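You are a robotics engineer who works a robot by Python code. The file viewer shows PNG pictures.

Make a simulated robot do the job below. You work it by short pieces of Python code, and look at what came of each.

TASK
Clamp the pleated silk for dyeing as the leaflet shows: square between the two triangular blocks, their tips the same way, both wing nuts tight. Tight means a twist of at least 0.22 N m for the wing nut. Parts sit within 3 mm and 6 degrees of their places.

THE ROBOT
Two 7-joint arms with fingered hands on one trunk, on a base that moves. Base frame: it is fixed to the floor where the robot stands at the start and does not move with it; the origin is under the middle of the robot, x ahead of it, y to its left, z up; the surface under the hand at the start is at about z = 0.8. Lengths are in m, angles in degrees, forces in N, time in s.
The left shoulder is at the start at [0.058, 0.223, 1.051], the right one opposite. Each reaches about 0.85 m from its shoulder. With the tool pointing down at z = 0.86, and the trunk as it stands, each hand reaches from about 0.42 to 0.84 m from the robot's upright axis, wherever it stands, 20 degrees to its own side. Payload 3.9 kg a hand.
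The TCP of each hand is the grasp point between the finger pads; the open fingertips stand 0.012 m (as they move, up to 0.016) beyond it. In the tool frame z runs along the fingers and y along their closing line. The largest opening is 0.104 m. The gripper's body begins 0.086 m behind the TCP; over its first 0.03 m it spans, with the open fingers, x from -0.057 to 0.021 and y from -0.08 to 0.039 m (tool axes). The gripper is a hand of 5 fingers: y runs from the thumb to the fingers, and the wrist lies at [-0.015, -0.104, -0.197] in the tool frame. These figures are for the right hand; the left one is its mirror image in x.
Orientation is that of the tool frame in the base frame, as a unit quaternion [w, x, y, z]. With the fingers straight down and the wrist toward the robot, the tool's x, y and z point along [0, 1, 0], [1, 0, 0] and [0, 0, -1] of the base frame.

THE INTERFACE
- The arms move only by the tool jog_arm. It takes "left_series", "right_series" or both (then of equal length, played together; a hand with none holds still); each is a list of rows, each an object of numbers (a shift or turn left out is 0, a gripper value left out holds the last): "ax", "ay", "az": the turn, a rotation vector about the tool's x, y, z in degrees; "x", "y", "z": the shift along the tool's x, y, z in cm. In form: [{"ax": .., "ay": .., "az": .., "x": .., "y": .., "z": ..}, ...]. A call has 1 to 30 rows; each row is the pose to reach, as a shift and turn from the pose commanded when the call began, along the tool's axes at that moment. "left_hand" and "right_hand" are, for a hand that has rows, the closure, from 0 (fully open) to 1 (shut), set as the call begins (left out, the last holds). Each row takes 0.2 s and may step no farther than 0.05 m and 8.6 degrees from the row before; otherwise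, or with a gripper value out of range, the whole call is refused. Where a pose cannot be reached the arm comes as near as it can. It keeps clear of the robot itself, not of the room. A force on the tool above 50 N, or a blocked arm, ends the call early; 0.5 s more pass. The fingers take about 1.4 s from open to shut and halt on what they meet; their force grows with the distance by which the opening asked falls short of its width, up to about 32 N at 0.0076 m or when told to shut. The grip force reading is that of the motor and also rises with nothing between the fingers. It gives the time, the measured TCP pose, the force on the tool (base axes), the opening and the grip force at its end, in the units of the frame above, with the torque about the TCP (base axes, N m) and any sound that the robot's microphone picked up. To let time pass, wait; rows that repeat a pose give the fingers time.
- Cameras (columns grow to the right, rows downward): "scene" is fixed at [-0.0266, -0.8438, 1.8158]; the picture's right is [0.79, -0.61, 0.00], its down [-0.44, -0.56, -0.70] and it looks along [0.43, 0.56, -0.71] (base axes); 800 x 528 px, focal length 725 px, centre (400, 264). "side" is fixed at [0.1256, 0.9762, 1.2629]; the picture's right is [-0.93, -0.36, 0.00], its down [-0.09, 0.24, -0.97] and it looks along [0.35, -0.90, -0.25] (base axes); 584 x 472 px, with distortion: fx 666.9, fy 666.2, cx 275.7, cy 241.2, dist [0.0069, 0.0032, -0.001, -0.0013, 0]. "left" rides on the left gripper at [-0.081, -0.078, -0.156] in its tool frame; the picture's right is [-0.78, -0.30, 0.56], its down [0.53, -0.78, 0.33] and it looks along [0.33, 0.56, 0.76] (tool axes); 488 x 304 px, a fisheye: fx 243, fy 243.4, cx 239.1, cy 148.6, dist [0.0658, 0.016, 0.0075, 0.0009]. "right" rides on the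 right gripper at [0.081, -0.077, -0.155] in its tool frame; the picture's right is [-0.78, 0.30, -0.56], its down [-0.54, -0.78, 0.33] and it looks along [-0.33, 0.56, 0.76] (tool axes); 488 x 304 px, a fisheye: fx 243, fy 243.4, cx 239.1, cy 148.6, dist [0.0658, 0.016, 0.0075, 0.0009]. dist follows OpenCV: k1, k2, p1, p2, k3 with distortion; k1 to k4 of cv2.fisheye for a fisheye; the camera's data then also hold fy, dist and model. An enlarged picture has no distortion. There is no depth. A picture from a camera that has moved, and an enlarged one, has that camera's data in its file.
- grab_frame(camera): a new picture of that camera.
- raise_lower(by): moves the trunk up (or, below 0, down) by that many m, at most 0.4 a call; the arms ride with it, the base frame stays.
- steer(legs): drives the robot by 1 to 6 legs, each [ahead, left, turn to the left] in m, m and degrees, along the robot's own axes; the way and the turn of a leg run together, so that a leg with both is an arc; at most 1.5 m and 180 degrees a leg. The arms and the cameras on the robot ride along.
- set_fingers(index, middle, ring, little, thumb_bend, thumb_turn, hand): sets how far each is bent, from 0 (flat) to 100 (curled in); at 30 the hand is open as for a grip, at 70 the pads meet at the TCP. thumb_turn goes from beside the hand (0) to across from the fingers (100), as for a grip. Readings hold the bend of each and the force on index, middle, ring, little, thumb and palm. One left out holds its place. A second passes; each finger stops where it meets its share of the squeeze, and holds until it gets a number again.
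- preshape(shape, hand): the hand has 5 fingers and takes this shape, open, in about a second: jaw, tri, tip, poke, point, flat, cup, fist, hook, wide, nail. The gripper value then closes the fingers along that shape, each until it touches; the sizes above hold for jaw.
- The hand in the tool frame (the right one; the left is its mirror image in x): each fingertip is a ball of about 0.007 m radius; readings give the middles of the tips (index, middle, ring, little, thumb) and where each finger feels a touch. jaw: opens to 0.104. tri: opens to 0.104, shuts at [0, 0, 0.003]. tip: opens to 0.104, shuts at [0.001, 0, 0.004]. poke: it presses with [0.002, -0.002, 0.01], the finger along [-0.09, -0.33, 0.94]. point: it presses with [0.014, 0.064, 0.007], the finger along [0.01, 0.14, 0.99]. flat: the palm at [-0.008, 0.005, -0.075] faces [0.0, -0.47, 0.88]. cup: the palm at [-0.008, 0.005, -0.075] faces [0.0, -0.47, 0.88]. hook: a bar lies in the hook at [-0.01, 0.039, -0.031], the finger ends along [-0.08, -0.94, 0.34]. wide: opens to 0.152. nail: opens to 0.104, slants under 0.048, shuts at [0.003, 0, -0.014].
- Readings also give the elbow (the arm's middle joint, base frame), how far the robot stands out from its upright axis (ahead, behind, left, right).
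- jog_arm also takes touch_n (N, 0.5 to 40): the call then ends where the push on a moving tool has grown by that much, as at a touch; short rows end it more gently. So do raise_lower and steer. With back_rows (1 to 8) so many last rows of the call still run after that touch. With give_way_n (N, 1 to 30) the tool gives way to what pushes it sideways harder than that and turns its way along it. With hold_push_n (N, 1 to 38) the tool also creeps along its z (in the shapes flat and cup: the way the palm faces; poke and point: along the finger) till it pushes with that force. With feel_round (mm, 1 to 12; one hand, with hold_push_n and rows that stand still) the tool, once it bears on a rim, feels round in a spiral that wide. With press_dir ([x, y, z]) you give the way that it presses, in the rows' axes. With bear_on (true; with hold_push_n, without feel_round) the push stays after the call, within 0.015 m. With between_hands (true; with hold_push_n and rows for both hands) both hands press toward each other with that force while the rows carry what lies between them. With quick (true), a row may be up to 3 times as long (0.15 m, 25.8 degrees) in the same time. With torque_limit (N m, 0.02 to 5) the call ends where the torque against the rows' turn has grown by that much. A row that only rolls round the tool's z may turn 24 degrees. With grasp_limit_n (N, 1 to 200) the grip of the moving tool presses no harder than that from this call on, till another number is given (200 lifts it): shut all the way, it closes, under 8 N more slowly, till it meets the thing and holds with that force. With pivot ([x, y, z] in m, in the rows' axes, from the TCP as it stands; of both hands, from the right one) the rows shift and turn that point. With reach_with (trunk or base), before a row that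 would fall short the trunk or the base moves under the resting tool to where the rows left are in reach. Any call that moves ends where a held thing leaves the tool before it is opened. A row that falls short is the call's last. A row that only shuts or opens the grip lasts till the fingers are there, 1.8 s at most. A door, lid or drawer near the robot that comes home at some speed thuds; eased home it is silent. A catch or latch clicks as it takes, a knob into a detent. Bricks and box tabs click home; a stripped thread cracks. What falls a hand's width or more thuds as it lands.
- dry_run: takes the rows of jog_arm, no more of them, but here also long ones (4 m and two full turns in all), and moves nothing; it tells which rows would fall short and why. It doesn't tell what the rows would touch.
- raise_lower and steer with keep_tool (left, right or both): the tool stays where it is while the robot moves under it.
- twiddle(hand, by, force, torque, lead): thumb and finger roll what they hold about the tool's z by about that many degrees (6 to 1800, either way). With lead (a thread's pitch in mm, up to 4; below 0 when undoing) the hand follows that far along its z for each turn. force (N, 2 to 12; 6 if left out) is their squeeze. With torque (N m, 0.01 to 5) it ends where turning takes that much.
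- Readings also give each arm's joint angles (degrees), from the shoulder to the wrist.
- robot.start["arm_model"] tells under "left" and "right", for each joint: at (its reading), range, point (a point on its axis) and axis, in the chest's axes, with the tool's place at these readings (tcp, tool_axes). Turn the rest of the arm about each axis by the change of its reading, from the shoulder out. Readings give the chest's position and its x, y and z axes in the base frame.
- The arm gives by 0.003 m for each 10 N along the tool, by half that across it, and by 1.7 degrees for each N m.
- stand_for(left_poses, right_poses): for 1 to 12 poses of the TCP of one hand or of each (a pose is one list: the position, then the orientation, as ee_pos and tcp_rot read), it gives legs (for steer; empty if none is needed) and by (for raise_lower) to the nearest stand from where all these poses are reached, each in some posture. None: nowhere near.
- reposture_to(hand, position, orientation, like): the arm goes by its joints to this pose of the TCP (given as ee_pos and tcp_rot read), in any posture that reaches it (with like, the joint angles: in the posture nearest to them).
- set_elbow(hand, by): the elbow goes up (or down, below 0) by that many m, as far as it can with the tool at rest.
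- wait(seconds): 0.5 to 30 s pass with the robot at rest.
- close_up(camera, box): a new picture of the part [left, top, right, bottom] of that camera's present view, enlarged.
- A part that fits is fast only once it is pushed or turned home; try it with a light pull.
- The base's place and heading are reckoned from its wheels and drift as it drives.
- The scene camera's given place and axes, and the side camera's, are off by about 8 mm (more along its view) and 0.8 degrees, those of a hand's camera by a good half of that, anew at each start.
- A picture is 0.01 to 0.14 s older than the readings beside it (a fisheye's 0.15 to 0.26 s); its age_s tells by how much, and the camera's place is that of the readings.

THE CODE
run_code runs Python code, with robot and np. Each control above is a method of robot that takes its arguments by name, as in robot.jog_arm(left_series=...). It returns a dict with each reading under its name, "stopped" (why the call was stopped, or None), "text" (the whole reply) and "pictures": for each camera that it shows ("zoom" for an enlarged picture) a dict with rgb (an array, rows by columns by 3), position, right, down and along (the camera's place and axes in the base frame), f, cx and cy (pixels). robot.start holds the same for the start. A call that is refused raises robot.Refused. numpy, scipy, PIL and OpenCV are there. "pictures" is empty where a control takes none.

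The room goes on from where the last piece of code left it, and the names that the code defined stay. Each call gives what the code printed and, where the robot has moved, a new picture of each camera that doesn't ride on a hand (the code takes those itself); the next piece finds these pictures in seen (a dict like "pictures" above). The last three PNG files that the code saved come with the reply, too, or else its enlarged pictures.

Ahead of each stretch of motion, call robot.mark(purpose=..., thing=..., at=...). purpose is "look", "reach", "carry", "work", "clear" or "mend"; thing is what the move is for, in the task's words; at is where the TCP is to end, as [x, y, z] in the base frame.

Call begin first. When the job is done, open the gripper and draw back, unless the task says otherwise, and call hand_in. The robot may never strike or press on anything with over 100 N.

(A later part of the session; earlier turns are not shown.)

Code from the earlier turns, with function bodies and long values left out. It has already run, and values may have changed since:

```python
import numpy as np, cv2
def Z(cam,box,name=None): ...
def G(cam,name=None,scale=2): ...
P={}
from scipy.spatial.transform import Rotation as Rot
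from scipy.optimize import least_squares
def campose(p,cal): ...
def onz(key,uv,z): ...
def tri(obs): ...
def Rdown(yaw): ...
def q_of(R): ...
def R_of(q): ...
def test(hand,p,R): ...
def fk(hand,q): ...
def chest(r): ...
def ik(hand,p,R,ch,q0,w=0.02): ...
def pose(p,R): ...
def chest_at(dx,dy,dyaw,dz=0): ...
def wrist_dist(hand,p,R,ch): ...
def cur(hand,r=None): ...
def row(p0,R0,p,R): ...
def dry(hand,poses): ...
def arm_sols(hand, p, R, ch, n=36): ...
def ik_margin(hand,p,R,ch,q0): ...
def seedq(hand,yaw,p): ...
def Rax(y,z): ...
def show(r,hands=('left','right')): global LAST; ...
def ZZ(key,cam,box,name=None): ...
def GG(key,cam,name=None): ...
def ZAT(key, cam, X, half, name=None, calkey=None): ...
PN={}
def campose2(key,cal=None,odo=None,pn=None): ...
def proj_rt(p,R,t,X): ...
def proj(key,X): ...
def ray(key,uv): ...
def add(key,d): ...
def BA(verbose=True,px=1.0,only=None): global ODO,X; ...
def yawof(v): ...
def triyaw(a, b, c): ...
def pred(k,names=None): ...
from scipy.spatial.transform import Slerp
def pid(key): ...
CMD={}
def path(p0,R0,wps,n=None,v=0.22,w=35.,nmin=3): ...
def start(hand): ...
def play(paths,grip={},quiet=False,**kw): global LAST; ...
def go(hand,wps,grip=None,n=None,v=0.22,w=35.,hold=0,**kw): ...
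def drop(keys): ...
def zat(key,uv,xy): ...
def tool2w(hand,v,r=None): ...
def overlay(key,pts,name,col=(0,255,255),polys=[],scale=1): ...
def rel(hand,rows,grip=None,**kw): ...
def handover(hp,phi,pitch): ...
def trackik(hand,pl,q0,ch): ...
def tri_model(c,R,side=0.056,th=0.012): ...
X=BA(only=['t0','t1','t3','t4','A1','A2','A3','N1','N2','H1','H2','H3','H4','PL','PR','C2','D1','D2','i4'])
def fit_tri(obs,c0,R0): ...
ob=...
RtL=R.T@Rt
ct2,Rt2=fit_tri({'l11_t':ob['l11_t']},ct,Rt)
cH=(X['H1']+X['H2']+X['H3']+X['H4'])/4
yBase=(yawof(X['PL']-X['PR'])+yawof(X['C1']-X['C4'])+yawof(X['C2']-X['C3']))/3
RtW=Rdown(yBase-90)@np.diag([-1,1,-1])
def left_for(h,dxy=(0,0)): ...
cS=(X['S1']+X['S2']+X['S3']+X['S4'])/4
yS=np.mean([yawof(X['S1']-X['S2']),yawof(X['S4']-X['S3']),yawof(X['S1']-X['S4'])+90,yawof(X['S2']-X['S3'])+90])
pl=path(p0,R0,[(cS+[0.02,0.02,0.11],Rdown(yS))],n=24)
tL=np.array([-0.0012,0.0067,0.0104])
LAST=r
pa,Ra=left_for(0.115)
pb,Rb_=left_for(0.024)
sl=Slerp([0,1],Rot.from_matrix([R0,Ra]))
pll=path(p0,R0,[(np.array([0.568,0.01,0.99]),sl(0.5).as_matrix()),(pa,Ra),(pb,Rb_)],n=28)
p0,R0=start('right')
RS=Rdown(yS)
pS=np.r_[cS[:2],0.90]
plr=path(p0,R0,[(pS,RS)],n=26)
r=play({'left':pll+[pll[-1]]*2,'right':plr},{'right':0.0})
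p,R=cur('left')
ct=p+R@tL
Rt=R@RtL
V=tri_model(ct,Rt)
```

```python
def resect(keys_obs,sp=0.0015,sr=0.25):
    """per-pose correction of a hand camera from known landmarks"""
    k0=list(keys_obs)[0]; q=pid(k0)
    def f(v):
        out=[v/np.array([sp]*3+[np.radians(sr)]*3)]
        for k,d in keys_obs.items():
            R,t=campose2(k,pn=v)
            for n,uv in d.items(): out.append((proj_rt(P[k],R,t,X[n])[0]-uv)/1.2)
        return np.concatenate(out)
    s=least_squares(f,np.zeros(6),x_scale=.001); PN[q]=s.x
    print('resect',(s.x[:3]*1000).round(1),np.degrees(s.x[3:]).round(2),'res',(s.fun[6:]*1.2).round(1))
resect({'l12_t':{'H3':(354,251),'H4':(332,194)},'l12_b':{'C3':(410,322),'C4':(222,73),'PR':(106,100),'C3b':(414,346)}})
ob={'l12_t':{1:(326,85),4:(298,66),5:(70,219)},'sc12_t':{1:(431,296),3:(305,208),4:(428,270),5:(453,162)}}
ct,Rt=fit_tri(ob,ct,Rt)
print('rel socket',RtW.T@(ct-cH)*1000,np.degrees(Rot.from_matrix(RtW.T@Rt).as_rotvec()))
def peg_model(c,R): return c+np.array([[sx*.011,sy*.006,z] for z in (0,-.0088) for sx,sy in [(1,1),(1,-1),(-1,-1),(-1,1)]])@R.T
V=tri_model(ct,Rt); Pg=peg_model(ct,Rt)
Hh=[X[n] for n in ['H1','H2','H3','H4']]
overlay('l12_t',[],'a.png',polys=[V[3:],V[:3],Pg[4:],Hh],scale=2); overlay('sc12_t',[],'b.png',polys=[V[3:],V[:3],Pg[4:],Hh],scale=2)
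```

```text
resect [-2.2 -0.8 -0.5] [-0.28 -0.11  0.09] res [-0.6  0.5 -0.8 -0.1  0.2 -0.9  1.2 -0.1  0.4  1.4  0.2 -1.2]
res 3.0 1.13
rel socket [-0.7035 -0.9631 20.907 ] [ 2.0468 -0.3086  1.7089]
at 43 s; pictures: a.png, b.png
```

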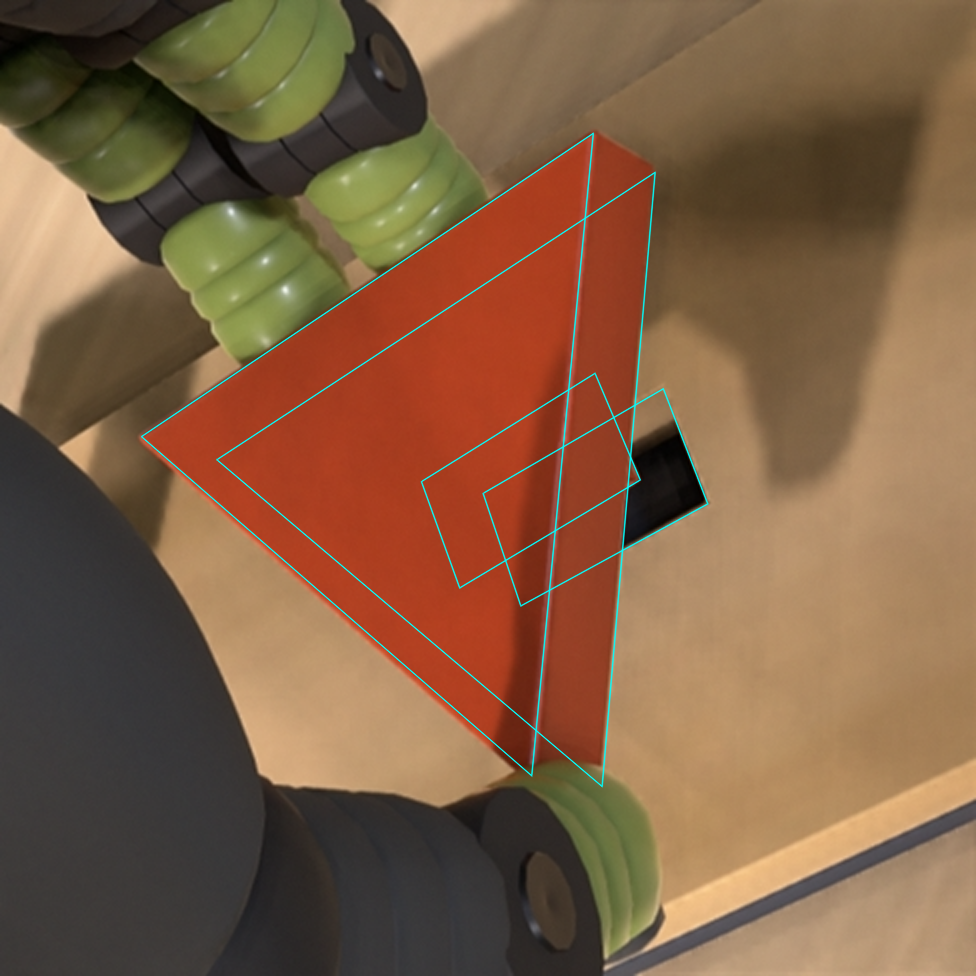

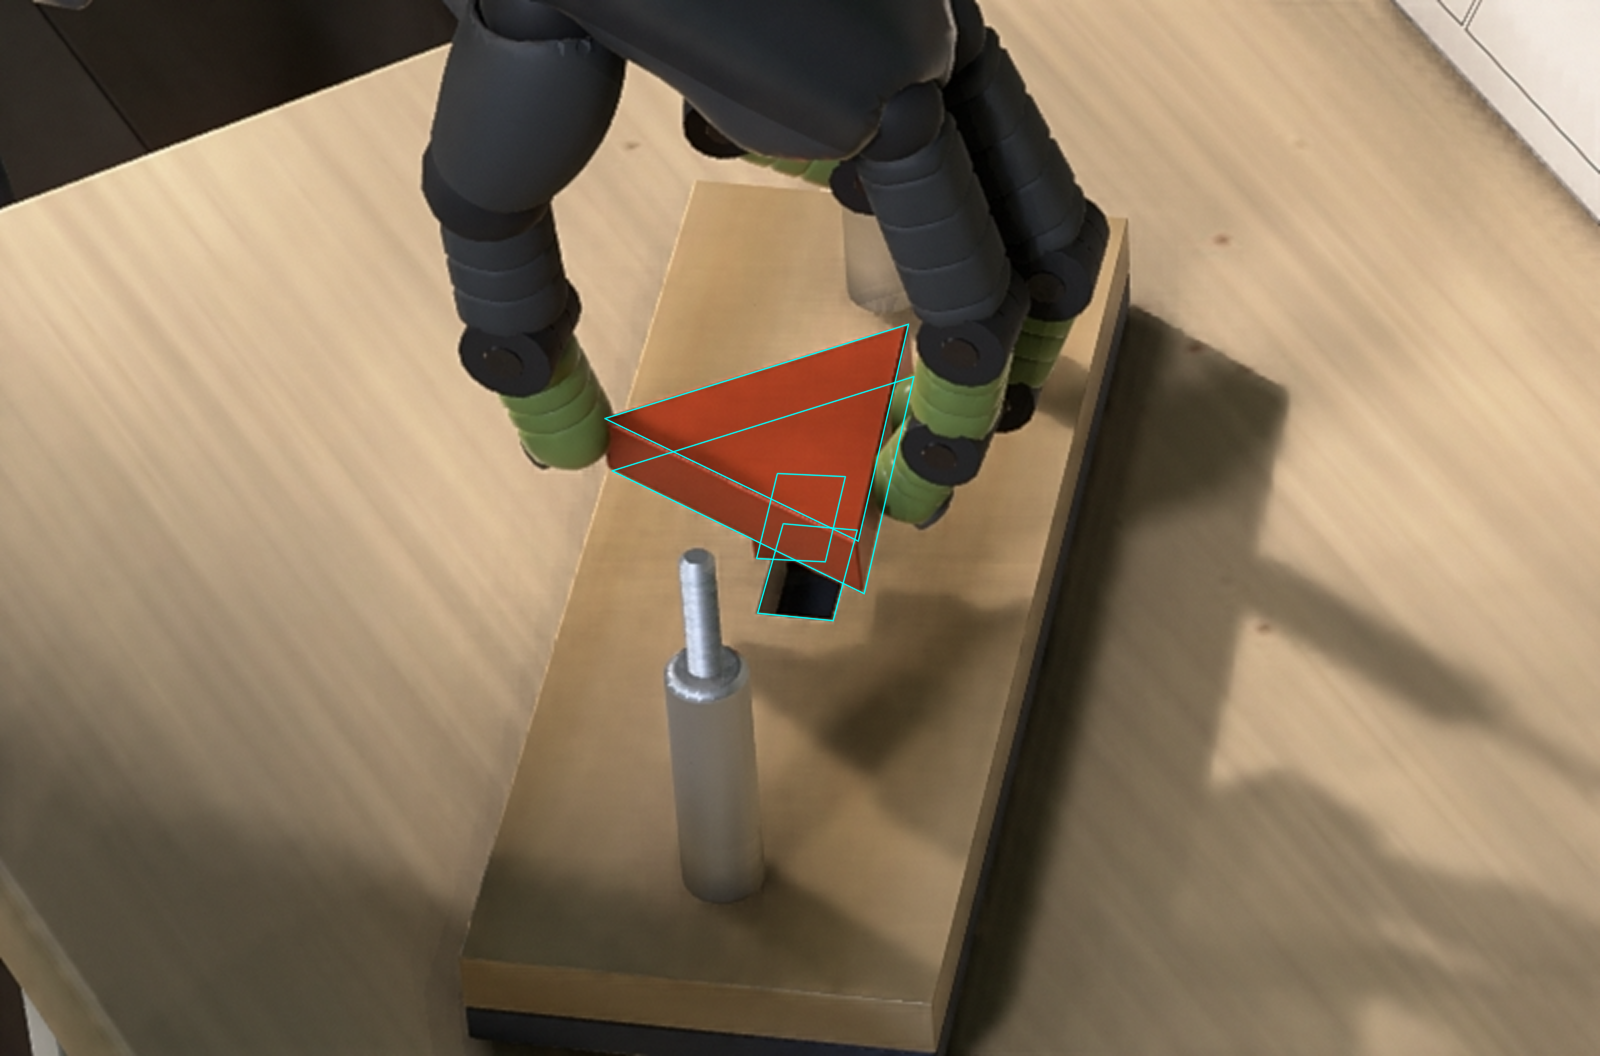

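```python
def moved(hand,c,Robj,c2,R2):
    p0,R0=start(hand); D=R2@Robj.T; return c2+D@(p0-c),D@R0
pl=[moved('left',ct,Rt,cH+[0,0,h/1000],RtW) for h in (18,15,13,11.5,10,8.5,7,5.5,4,2.5,1.2,0.2,0.2)]
r=play({'left':pl},touch_n=4)
ZZ('l13_t','left',[195,135,300,240],'a.png'); ZAT('sc13_t','scene',cH+[0,0,0.01],36,'b.png')
```

```text
left rows 13 err mm [-1.   0.2  8.7] deg [ 0.   0.1 -0.1]
t 45.7 stopped stopped in row 9 (left hand): the force on the tool changed by as much as was asked; the commanded pose now lies on the row's line, as far along as the tool got
left [0.5472 0.0704 0.8409] z [-0.017  0.021 -1.   ] yaw -46.7 F [0.9, -0.5, 1.3] T [-0.01, -0.01, -0.03] gap 0.0434 gf 7.7 [4.2, 4.0, 0.1, 0.0, 7.2, 0.0]
    q [96.0, 31.7, -87.2, 106.5, -106.4, 58.6, -156.0] tips [[-0.0093, 0.0273, 0.0037], [0.0072, 0.0272, 0.0042], [0.0245, -0.004, -0.0659], [0.0373, -0.006, -0.0694], [0.0009, -0.0336, 0.0029]]
["left joints allow a turn about the tool's z of: [10.0, -350.0]", "stopped in row 9 (left hand): the force on the tool changed by as much as was asked; the commanded pose now lies on the row's line, as far along as the tool got"]
at 46 s; pictures: scene, side, a.png, b.png
```

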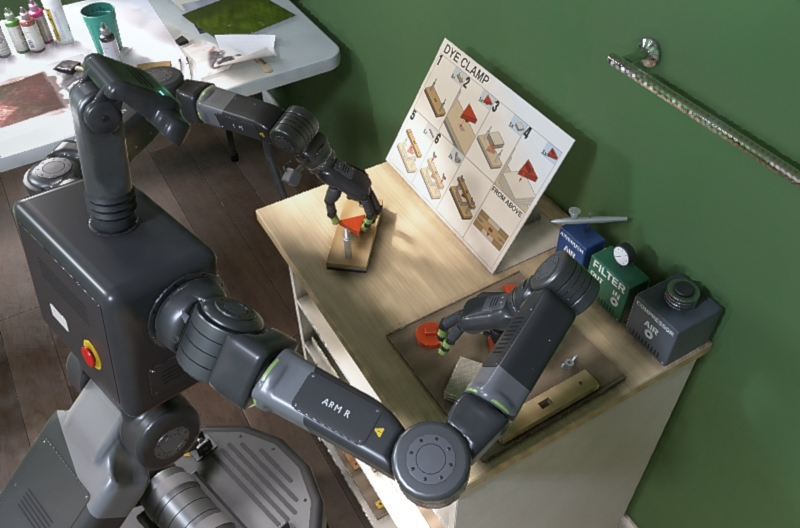

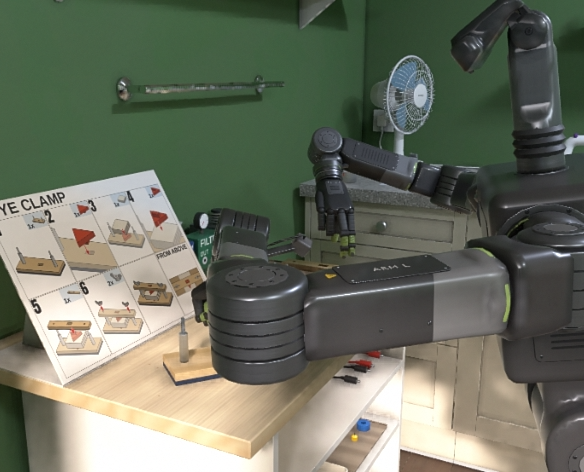

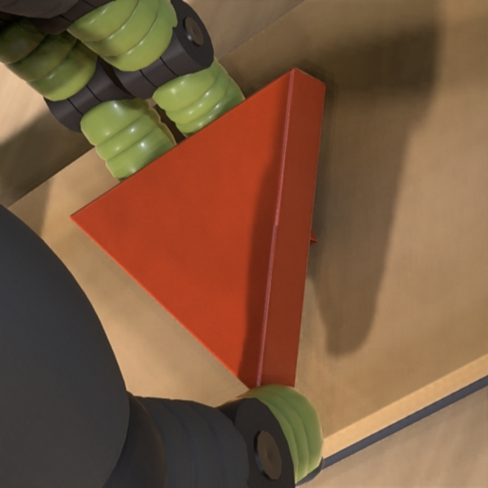

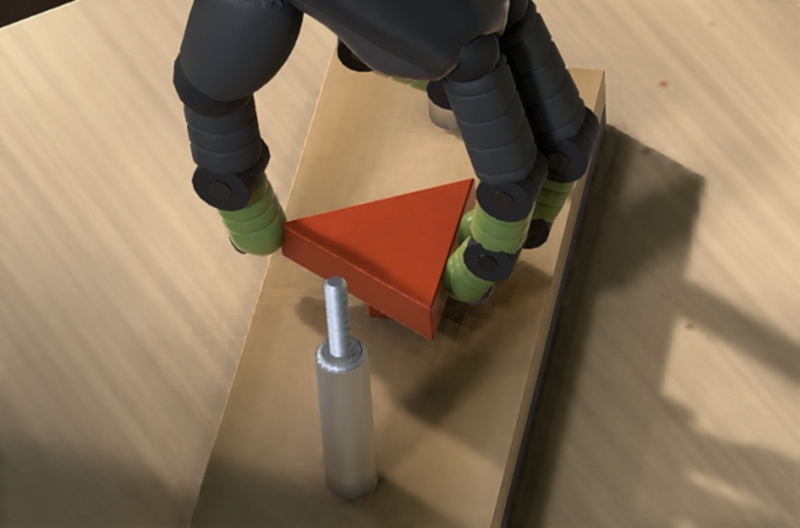

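```python
ZZ('l13_b','left',[270,85,410,225],'c.png'); pred('l13_b')
ob={'sc13_t':{0:(283,254),1:(433,340),3:(285,223),4:(431,308),5:(473,179)}}
c_,R_=fit_tri(ob,cH+[0,0,0.009],RtW); print(RtW.T@(c_-cH)*1000,np.degrees(Rot.from_matrix(RtW.T@R_).as_rotvec()))
V=tri_model(cH+[0,0,0.0095],RtW); Pg=peg_model(cH+[0,0,0.0095],RtW)
ZAT('sc13_z','scene',cH+[0,0,0.01],24)
overlay('sc13_z',[X['PR']],'b.png',polys=[V[3:],V[:3],Hh],scale=2)
```

```text
l13_b {'C3': [364.0, 272.0], 'C4': [179.0, 46.0], 'C3b': [367.0, 294.0], 'C4b': [194.0, 77.0], 'PR': [70.0, 75.0]}
res 2.0 0.98
[-18.2605  -6.052   -8.9082] [-1.0265 -1.8307 -1.2497]
at 46 s; pictures: c.png, b.png
```

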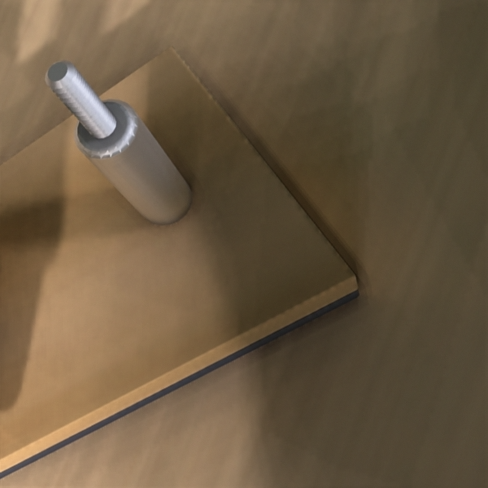

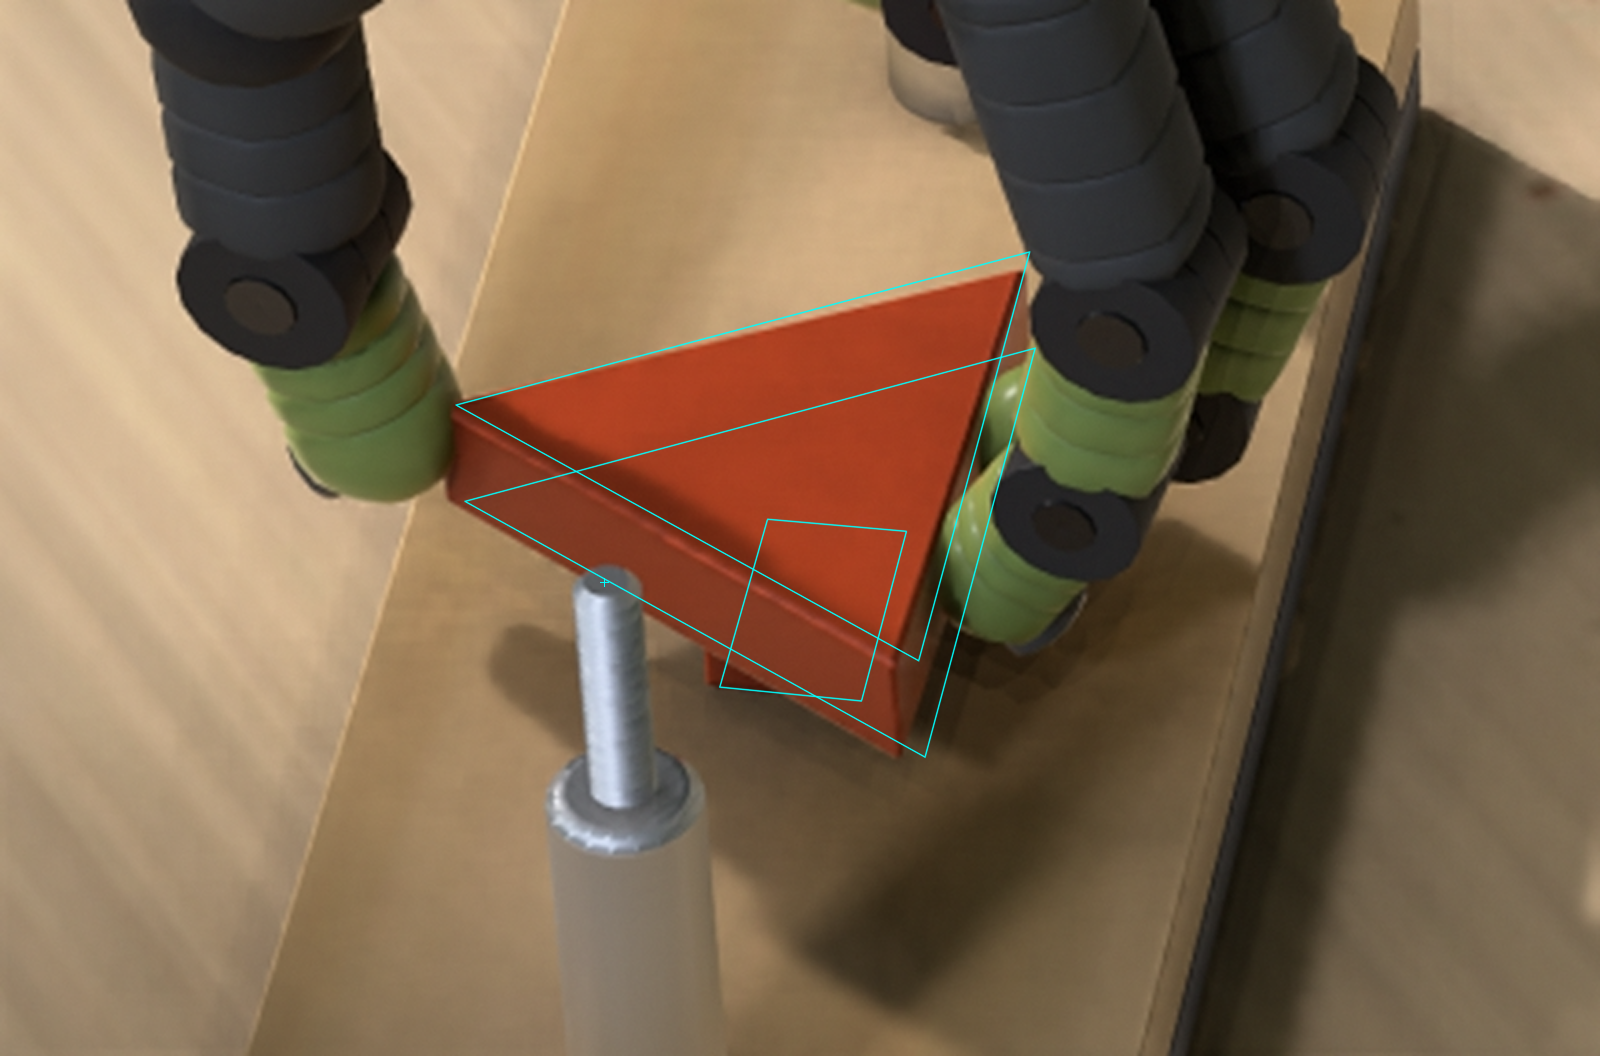

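```python
resect({'l13_b':{'C3':(356,276),'C4':(172,48),'PR':(58,71),'C3b':(359,296)}})
ob={'sc13_z':{0:(224,249),1:(449,378),3:(226,205),4:(447,329),5:(510,135)},'l13_t':{1:(325,85),4:(295,68),5:(71,216)}}
c_,R_=fit_tri(ob,cH+[0,0,0.009],RtW); print(RtW.T@(c_-cH)*1000,np.degrees(Rot.from_matrix(RtW.T@R_).as_rotvec()))
```

```text
resect [-1.3 -0.9 -2.4] [-0.45 -0.04  0.02] res [-0.5 -1.5  0.4 -1.4  0.2  1.7  0.3  0.6]
res 4.6 2.33
[ 2.2441 -1.0268  9.9426] [-0.1582 -2.5332 -1.8258]
at 46 s; pictures: none, as the robot has not moved
```

```python
c_e=cH+RtW@np.array([0.0016,-0.0012,0.0098]); R_e=RtW@Rot.from_rotvec(np.radians([0,-1.8,-1.7])).as_matrix()
CMD['left']=None
pl=[moved('left',c_e,R_e,cH+[0,0,h/1000],RtW) for h in (10.3,10.3,9.5,8.3,7,5.5,4,2.5,1.2,0.2,0.2)]
r=play({'left':pl},touch_n=4)
ZZ('l14_t','left',[195,135,300,240],'a.png'); ZAT('sc14_z','scene',cH+[0,0,0.01],24)
V=tri_model(cH,RtW); overlay('sc14_z',[X['PR']],'b.png',polys=[V[3:],Hh])
```

```text
left rows 11 err mm [0.2 0.7 1.4] deg [-0.4 -0.2 -0. ]
t 48.1 stopped None
left [0.549  0.071  0.8327] z [ 0.009  0.036 -0.999] yaw -45.0 F [0.9, -1.0, 2.7] T [-0.07, -0.01, 0.0] gap 0.0433 gf 7.5 [6.4, 3.9, 0.0, 0.0, 7.0, 0.0]
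    q [95.6, 31.5, -88.2, 107.6, -110.9, 58.7, -152.3] tips [[-0.0093, 0.0273, 0.0037], [0.0072, 0.0272, 0.0042], [0.0245, -0.004, -0.0659], [0.0373, -0.006, -0.0694], [-0.001, -0.0325, 0.0027]]
["left joints allow a turn about the tool's z of: [10.0, -350.0]"]
at 48 s; pictures: scene, side, a.png, b.png
```

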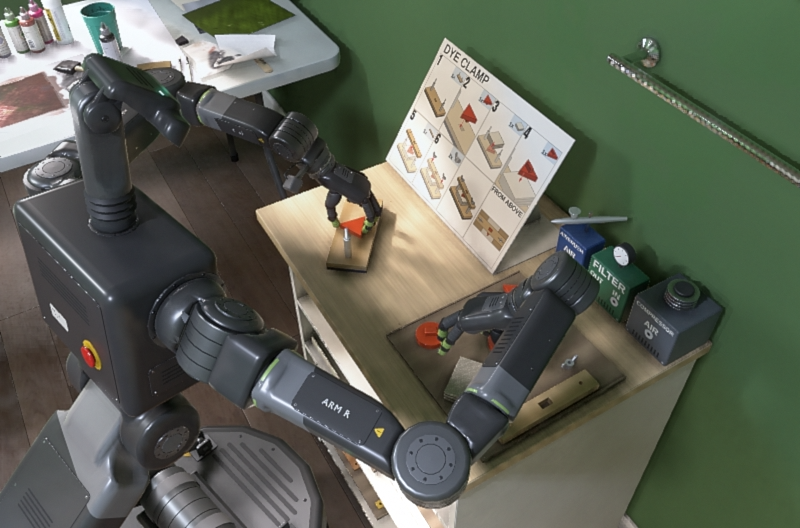

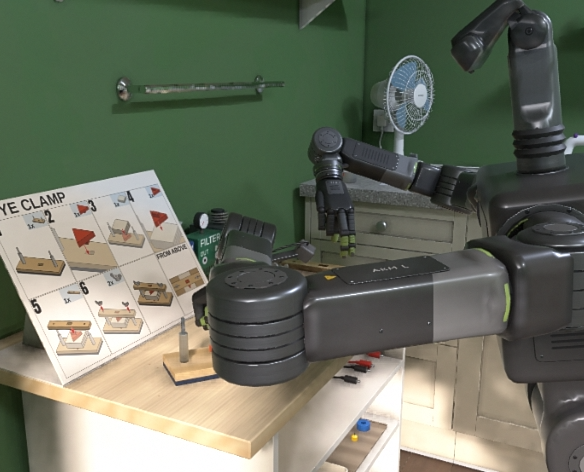

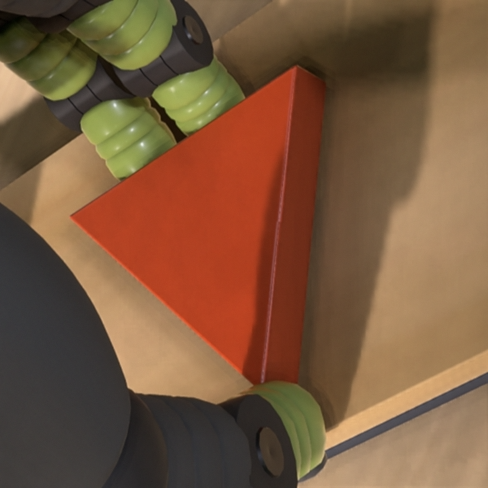

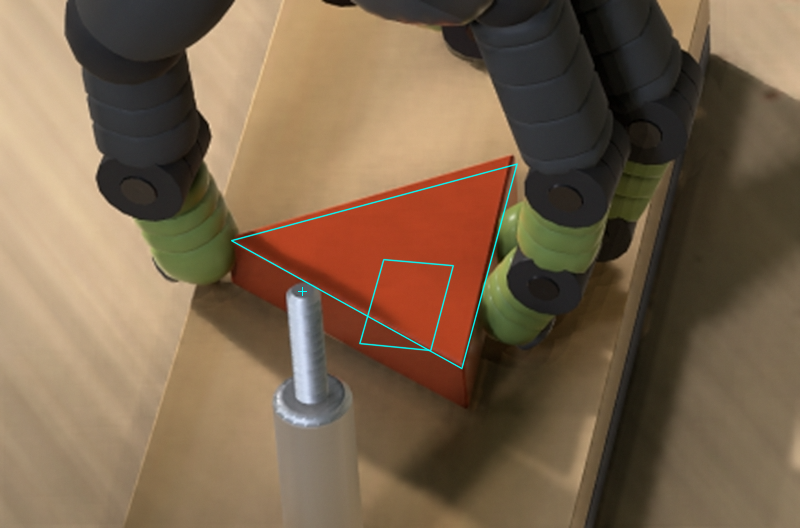

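```python
pW=np.array([0.47,0.24,1.02]); RW=Rdown(-25)
robot.mark(purpose='clear',thing='lower triangular block',at=[float(v) for v in pW])
CMD['left']=None
p0,R0=start('left')
pll=[(p0+[0,0,0.0005],R0),(p0+[0,0,0.001],R0),(p0+[0,0,0.002],R0)]+path(p0+[0,0,0.002],R0,[(p0+[0,0,0.03],R0),(p0+[-0.015,0.02,0.10],Rdown(-42)),(pW,RW)],n=14)
pS=np.r_[cS[:2],0.848]+RS[:,1]*0.0015
plr=path(*start('right'),[(pS,RS)],n=12)
r=play({'left':pll,'right':plr},{'left':0.35})
ZAT('sd15','side',cH+[0,0,0.02],75,'a.png'); ZAT('sd15_s','side',cS,45); ZAT('sc15_s','scene',cS,45)
Sq=[X[n] for n in ['S1','S2','S3','S4']]; tp=r['right_fingertips']; tips=[tool2w('right',tp[i]) for i in (0,1,4)]
overlay('sd15_s',tips,'b.png',polys=[Sq]); overlay('sc15_s',tips,'c.png',polys=[Sq])
```

```text
left rows 17 err mm [ 3.2 -1.2  1.8] deg [0.4 0.1 0.1]
right rows 17 err mm [-0.8 -2.4 -0.2] deg [-0.1 -0.   0.2]
t 52.0 stopped None
left [0.4732 0.2388 1.0218] z [-0.003  0.008 -1.   ] yaw -24.9 F [0.7, 0.2, -0.3] T [0.0, 0.01, 0.0] gap 0.0694 gf 0.1 [0.0, 0.0, 0.0, 0.0, 0.0, 0.0]
    q [114.4, 59.4, -72.4, 120.6, -87.0, 80.6, -148.0] tips [[-0.0096, 0.041, 0.0039], [0.0083, 0.0408, 0.0038], [0.0241, -0.0068, -0.0553], [0.0358, -0.0088, -0.0614], [0.0002, -0.0421, 0.0034]]
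right [ 0.4869 -0.3687  0.8478] z [ 0.001 -0.002 -1.   ] yaw 119.3 F [0.0, -0.1, -0.5] T [0.03, 0.01, -0.01] gap 0.1029 gf 0.0 [0.1, 0.0, 0.1, 0.1, 0.0, 0.0]
    q [54.8, 77.8, -37.5, 91.2, 118.6, -104.5, -95.3] tips [[0.0083, 0.0572, 0.003], [-0.0087, 0.0591, 0.004], [-0.0248, -0.006, -0.0555], [-0.0368, -0.0073, -0.0623], [-0.0001, -0.0584, 0.0021]]
["left joints allow a turn about the tool's z of: [20.0, -340.0]", "right joints allow a turn about the tool's z of: [110.0, -90.0]"]
at 52 s; pictures: scene, side, a.png, b.png, c.png
```

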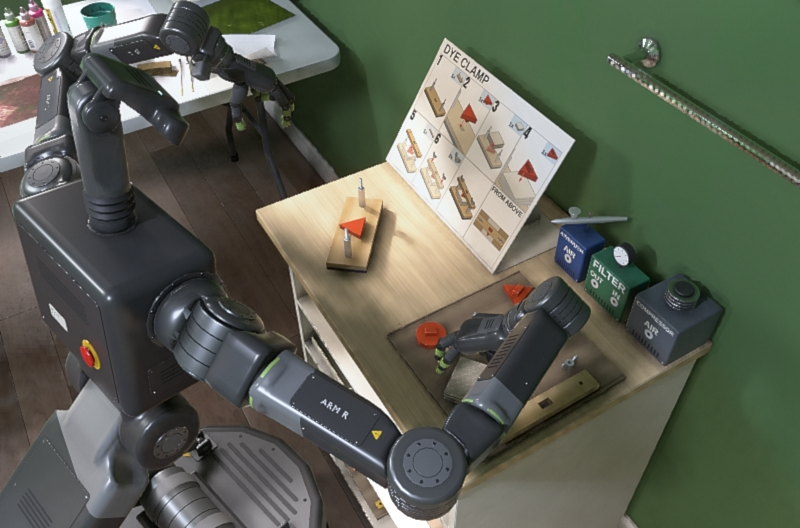

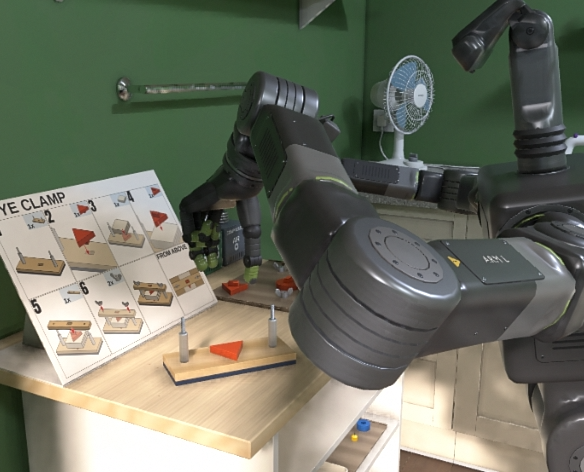

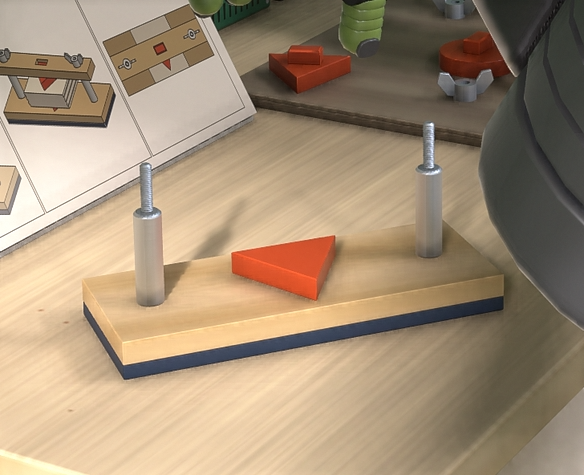

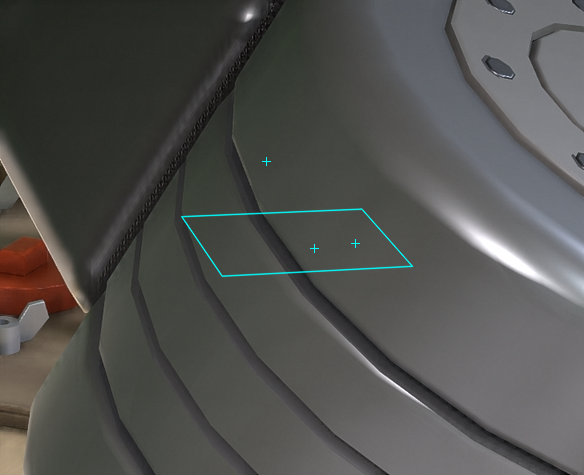

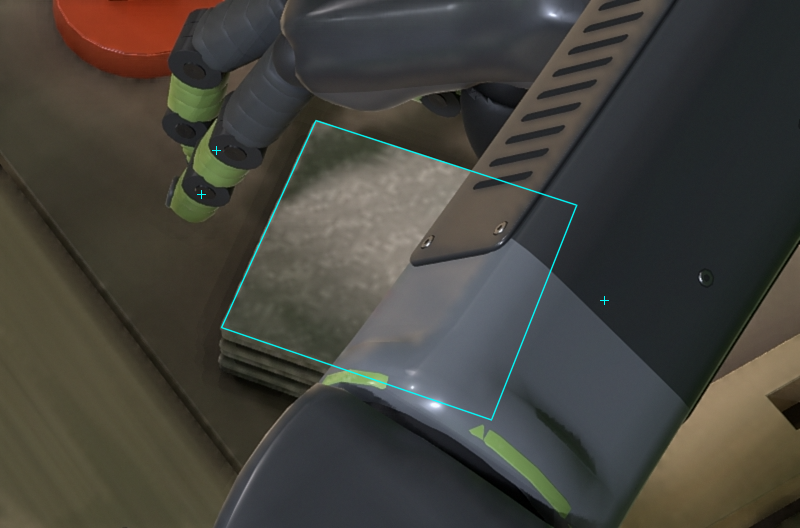

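```python
pS=np.r_[cS[:2],0.8215]+RS[:,1]*0.0010-RS[:,0]*0.0015
robot.mark(purpose='reach',thing='pleated silk',at=[float(v) for v in pS])
r=go('right',[(pS,RS)],n=5,grip=0.05)
r=rel('right',[(0,0,0)]*5,grip=1.0,grasp_limit_n=7.5)
ZAT('sc16_s','scene',cS,45); tp=r['right_fingertips']; tips=[tool2w('right',tp[i]) for i in (0,1,4)]
overlay('sc16_s',tips,'a.png',polys=[Sq]); GG('r16','right','b.png'); GG('l16','left','c.png')
```

```text
right rows 5 err mm [ 0.2 -1.7 -1. ] deg [-0.3 -0.2  0.2]
t 53.4 stopped None
right [ 0.4895 -0.3677  0.8205] z [ 0.003 -0.005 -1.   ] yaw 119.3 F [1.0, 0.0, -0.1] T [0.0, 0.01, 0.02] gap 0.0981 gf 0.0 [0.0, 0.1, 0.1, 0.1, 0.0, 0.0]
    q [51.9, 77.1, -38.4, 90.4, 117.0, -101.6, -98.0] tips [[0.008, 0.0553, 0.004], [-0.0087, 0.0571, 0.0038], [-0.0248, -0.006, -0.0555], [-0.0368, -0.0073, -0.0623], [0.0007, -0.0571, 0.0025]]
["right joints allow a turn about the tool's z of: [90.0, -90.0]"]
right rows 5 err mm [ 0.2 -1.7 -0.5] deg [-0.1 -0.   0.1]
t 55.2 stopped None
right [ 0.4895 -0.3677  0.821 ] z [ 0.001 -0.002 -1.   ] yaw 119.3 F [-1.5, -0.9, 0.3] T [0.02, -0.02, 0.01] gap 0.0892 gf 7.2 [0.0, 3.7, 0.0, 0.0, 3.6, 0.0]
    q [51.9, 77.1, -38.4, 90.4, 117.0, -101.6, -98.0] tips [[0.0082, 0.0498, 0.0054], [-0.0086, 0.0443, 0.004], [-0.0249, -0.0071, -0.0602], [-0.0359, -0.0069, -0.066], [0.0012, -0.0477, 0.0038]]
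["right joints allow a turn about the tool's z of: [90.0, -90.0]"]
at 55 s; pictures: scene, side, a.png, b.png, c.png
```

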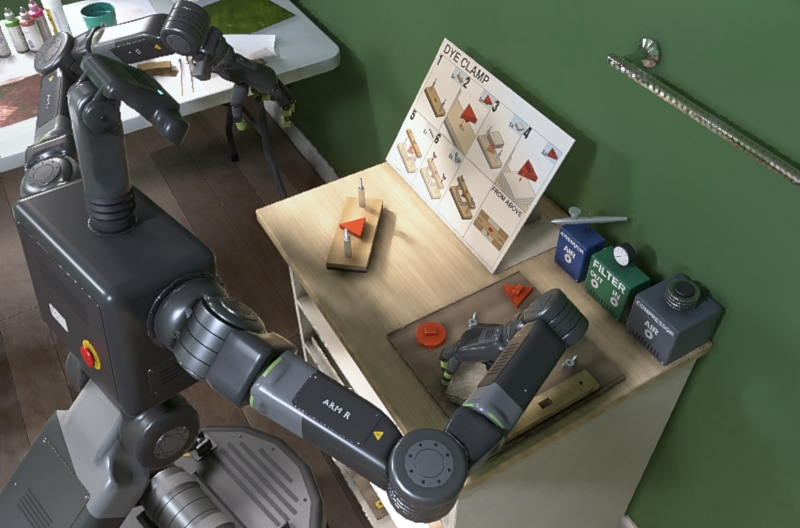

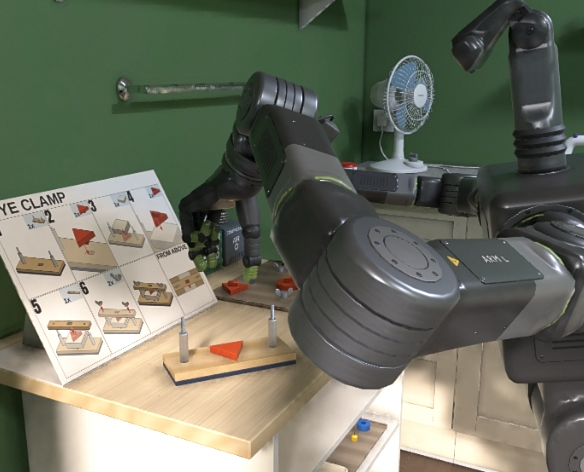

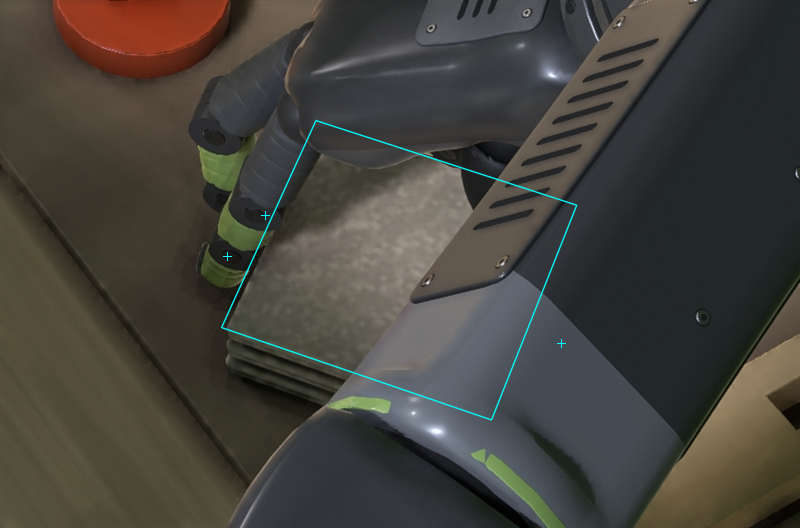

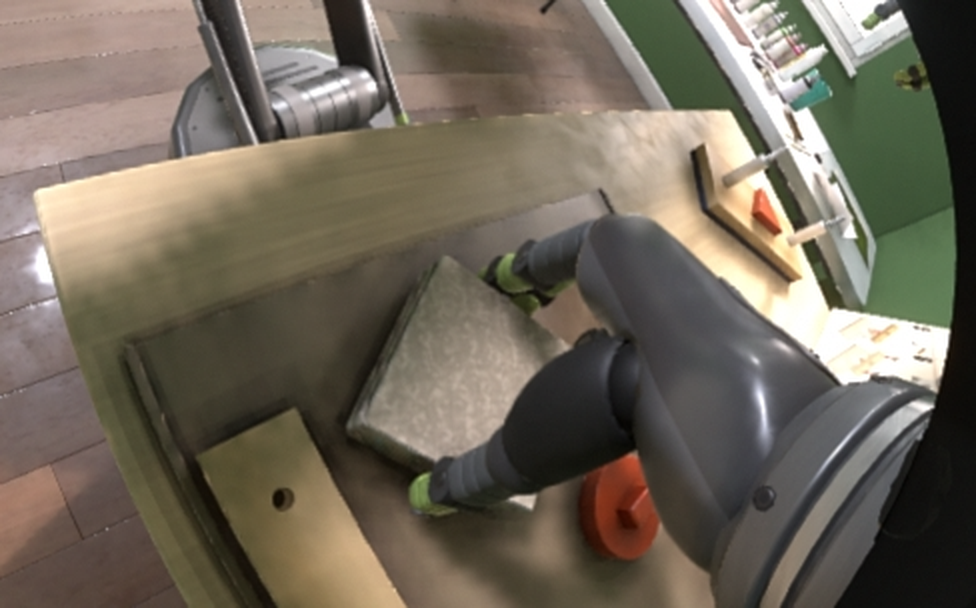

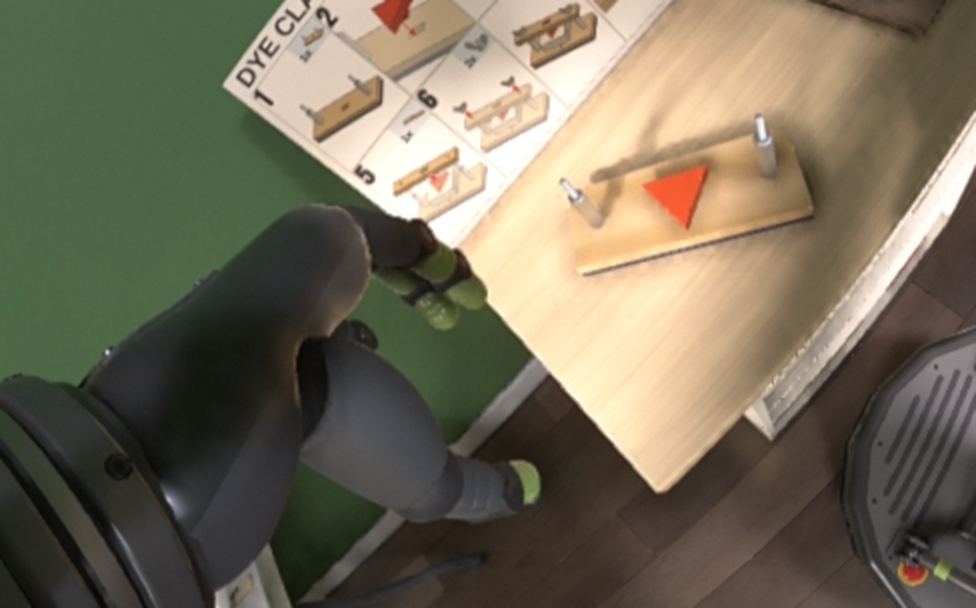

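```python
r=rel('right',[(0,0,0)]*4,grip=1.0,grasp_limit_n=10)
print(r['right_bend'])
ZZ('r17','right',[160,115,300,270],'a.png')
ZZ('l17','left',[265,45,420,145],'b.png'); pred('l17')
ZAT('sc17','scene',cH+[0,0,0.02],55,'c.png'); pred('sc17')
```

```text
right rows 4 err mm [ 0.2 -1.6 -0.9] deg [-0.2 -0.1  0.2]
t 56.2 stopped None
right [ 0.4895 -0.3676  0.8206] z [ 0.001 -0.004 -1.   ] yaw 119.3 F [-0.2, -0.8, 0.0] T [0.01, 0.01, -0.01] gap 0.0845 gf 10.1 [0.2, 6.1, 0.0, 0.1, 6.4, 0.0]
    q [51.9, 77.1, -38.4, 90.4, 117.0, -101.6, -98.0] tips [[0.0076, 0.0452, 0.0066], [-0.0097, 0.0425, 0.004], [-0.0246, -0.0062, -0.0651], [-0.0373, -0.005, -0.0701], [0.0012, -0.0477, 0.0038]]
["right joints allow a turn about the tool's z of: [90.0, -90.0]"]
[39.0, 43.0, 100.0, 100.0, 36.0, 98.0]
l17 {'C1': [52.0, 277.0], 'C2': [60.0, 374.0], 'C3': [418.0, 279.0], 'C4': [376.0, 163.0], 'C3b': [416.0, 297.0], 'C4b': [375.0, 183.0], 'H1': [182.0, 276.0], 'H2': [185.0, 293.0], 'H3': [224.0, 282.0], 'H4': [220.0, 264.0], 'PL': [45.0, 262.0], 'PR': [334.0, 155.0]}
sc17 {'C1': [535.0, 157.0], 'C2': [358.0, 141.0], 'C3': [261.0, 459.0], 'C4': [454.0, 479.0], 'C3b': [265.0, 491.0], 'C4b': [456.0, 510.0], 'H1': [423.0, 284.0], 'H2': [393.0, 281.0], 'H3': [382.0, 318.0], 'H4': [413.0, 321.0], 'PL': [427.0, 57.0], 'PR': [357.0, 295.0], 't0': [609.0, 72.0], 't3': [586.0, 58.0]}
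at 56 s; pictures: scene, side, a.png, b.png, c.png
```

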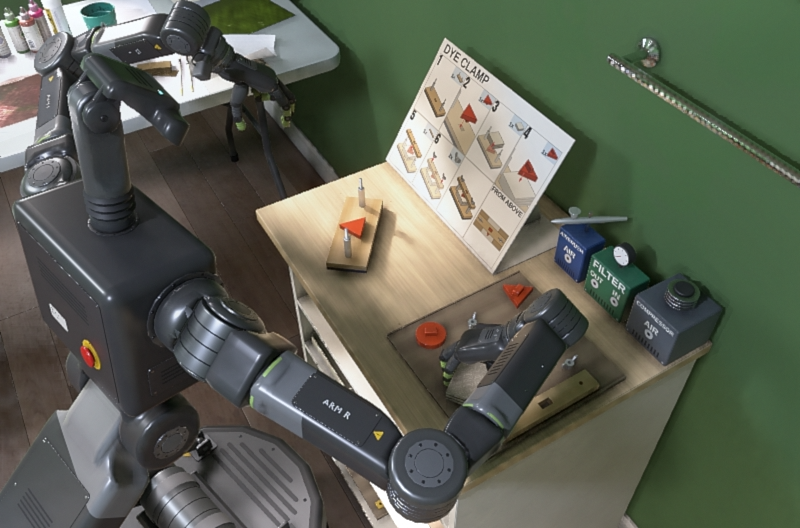

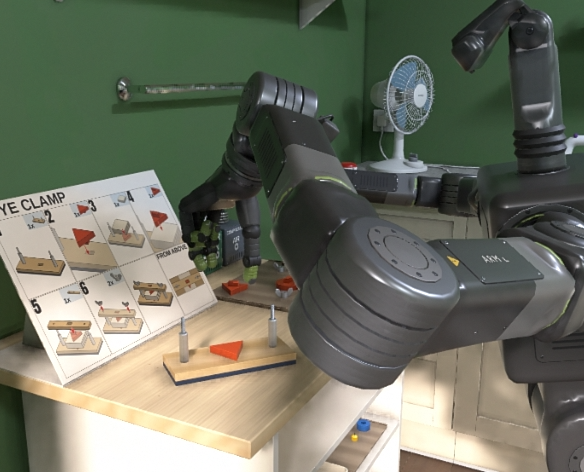

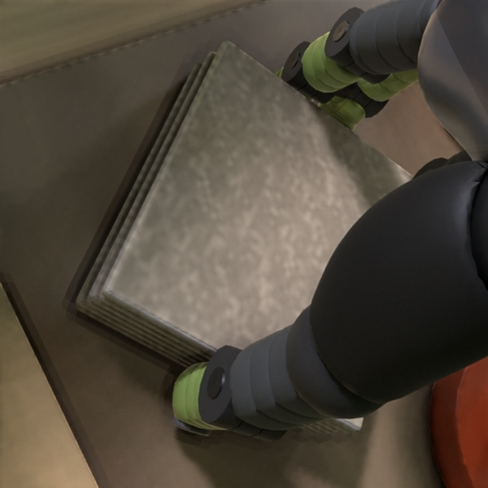

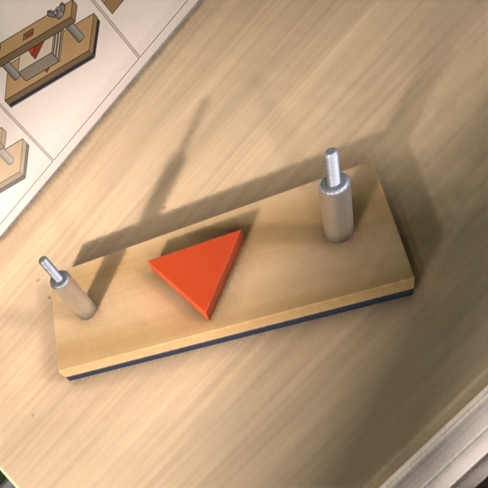

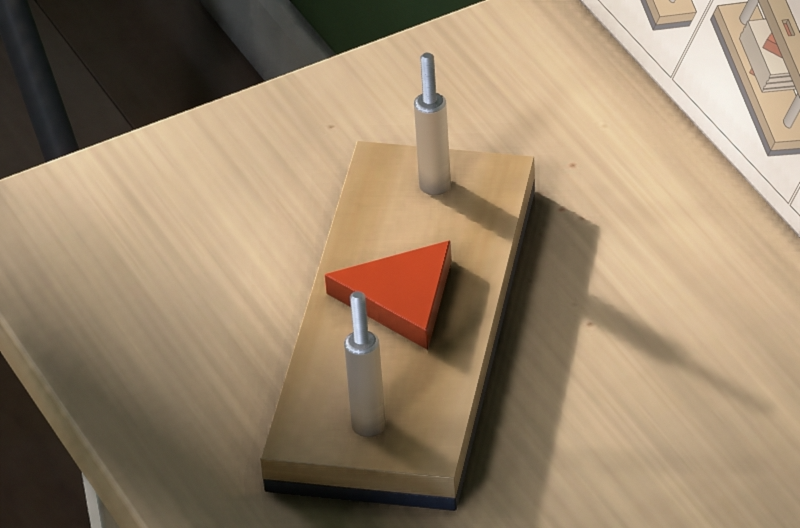

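```python
resect({'l17':{'C2':(59,372),'C3':(414,277),'C4':(372,163),'C3b':(413,294),'PL':(43,260),'PR':(332,151)}})
ob={'l17':{3:(206,312),4:(242,229),5:(148,261)},'sc17':{3:(326,275),4:(427,327),5:(450,240),0:(327,294),1:(428,349)},'sd15':{3:(317,280),4:(335,235),5:(232,253),0:(317,300),2:(232,273)}}
c1,R1=fit_tri(ob,cH,RtW); print('lower block',RtW.T@(c1-cH)*1000,np.degrees(Rot.from_matrix(RtW.T@R1).as_rotvec()))
# silk in hand
p,R=cur('right')
s=[onz('r17',uv,0.8283) for uv in [(224,41),(106,292),(363,421)]]
print([R.T@(v-p)*1000 for v in s], np.linalg.norm(s[0]-s[1]),np.linalg.norm(s[2]-s[1]),yawof(s[0]-s[1]),yawof(s[2]-s[1])+90)
RP=Rdown(yBase+90)
print(dry('right',[(p+[0,0,0.04],R),(np.array([0.51,-0.22,0.93]),Rdown(122)),(cH*[1,1,0]+[0,0,0.93],RP),(cH*[1,1,0]+[0,0,0.845],RP)]).split('\n')[0])
```

```text
resect [-0.8  1.  -0.7] [-0.1   0.14 -0.15] res [-0.4 -0.3  1.1 -0.1  0.6 -1.8 -0.3  0.6  0.4 -0.  -1.2  1.8]
res 1.6 0.77
lower block [ 0.6984 -0.0965  0.1818] [ 0.3926 -0.5564  0.3551]
[array([37.4217, 37.5482, -7.8075]), array([ 37.4698, -39.7124,  -7.5084]), array([-40.9144, -38.339 ,  -7.5931])] 0.07726120740741323 0.07839624180482381 119.28798753852729 120.32763084887303
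every row is in reach
at 56 s; pictures: scene, side
```

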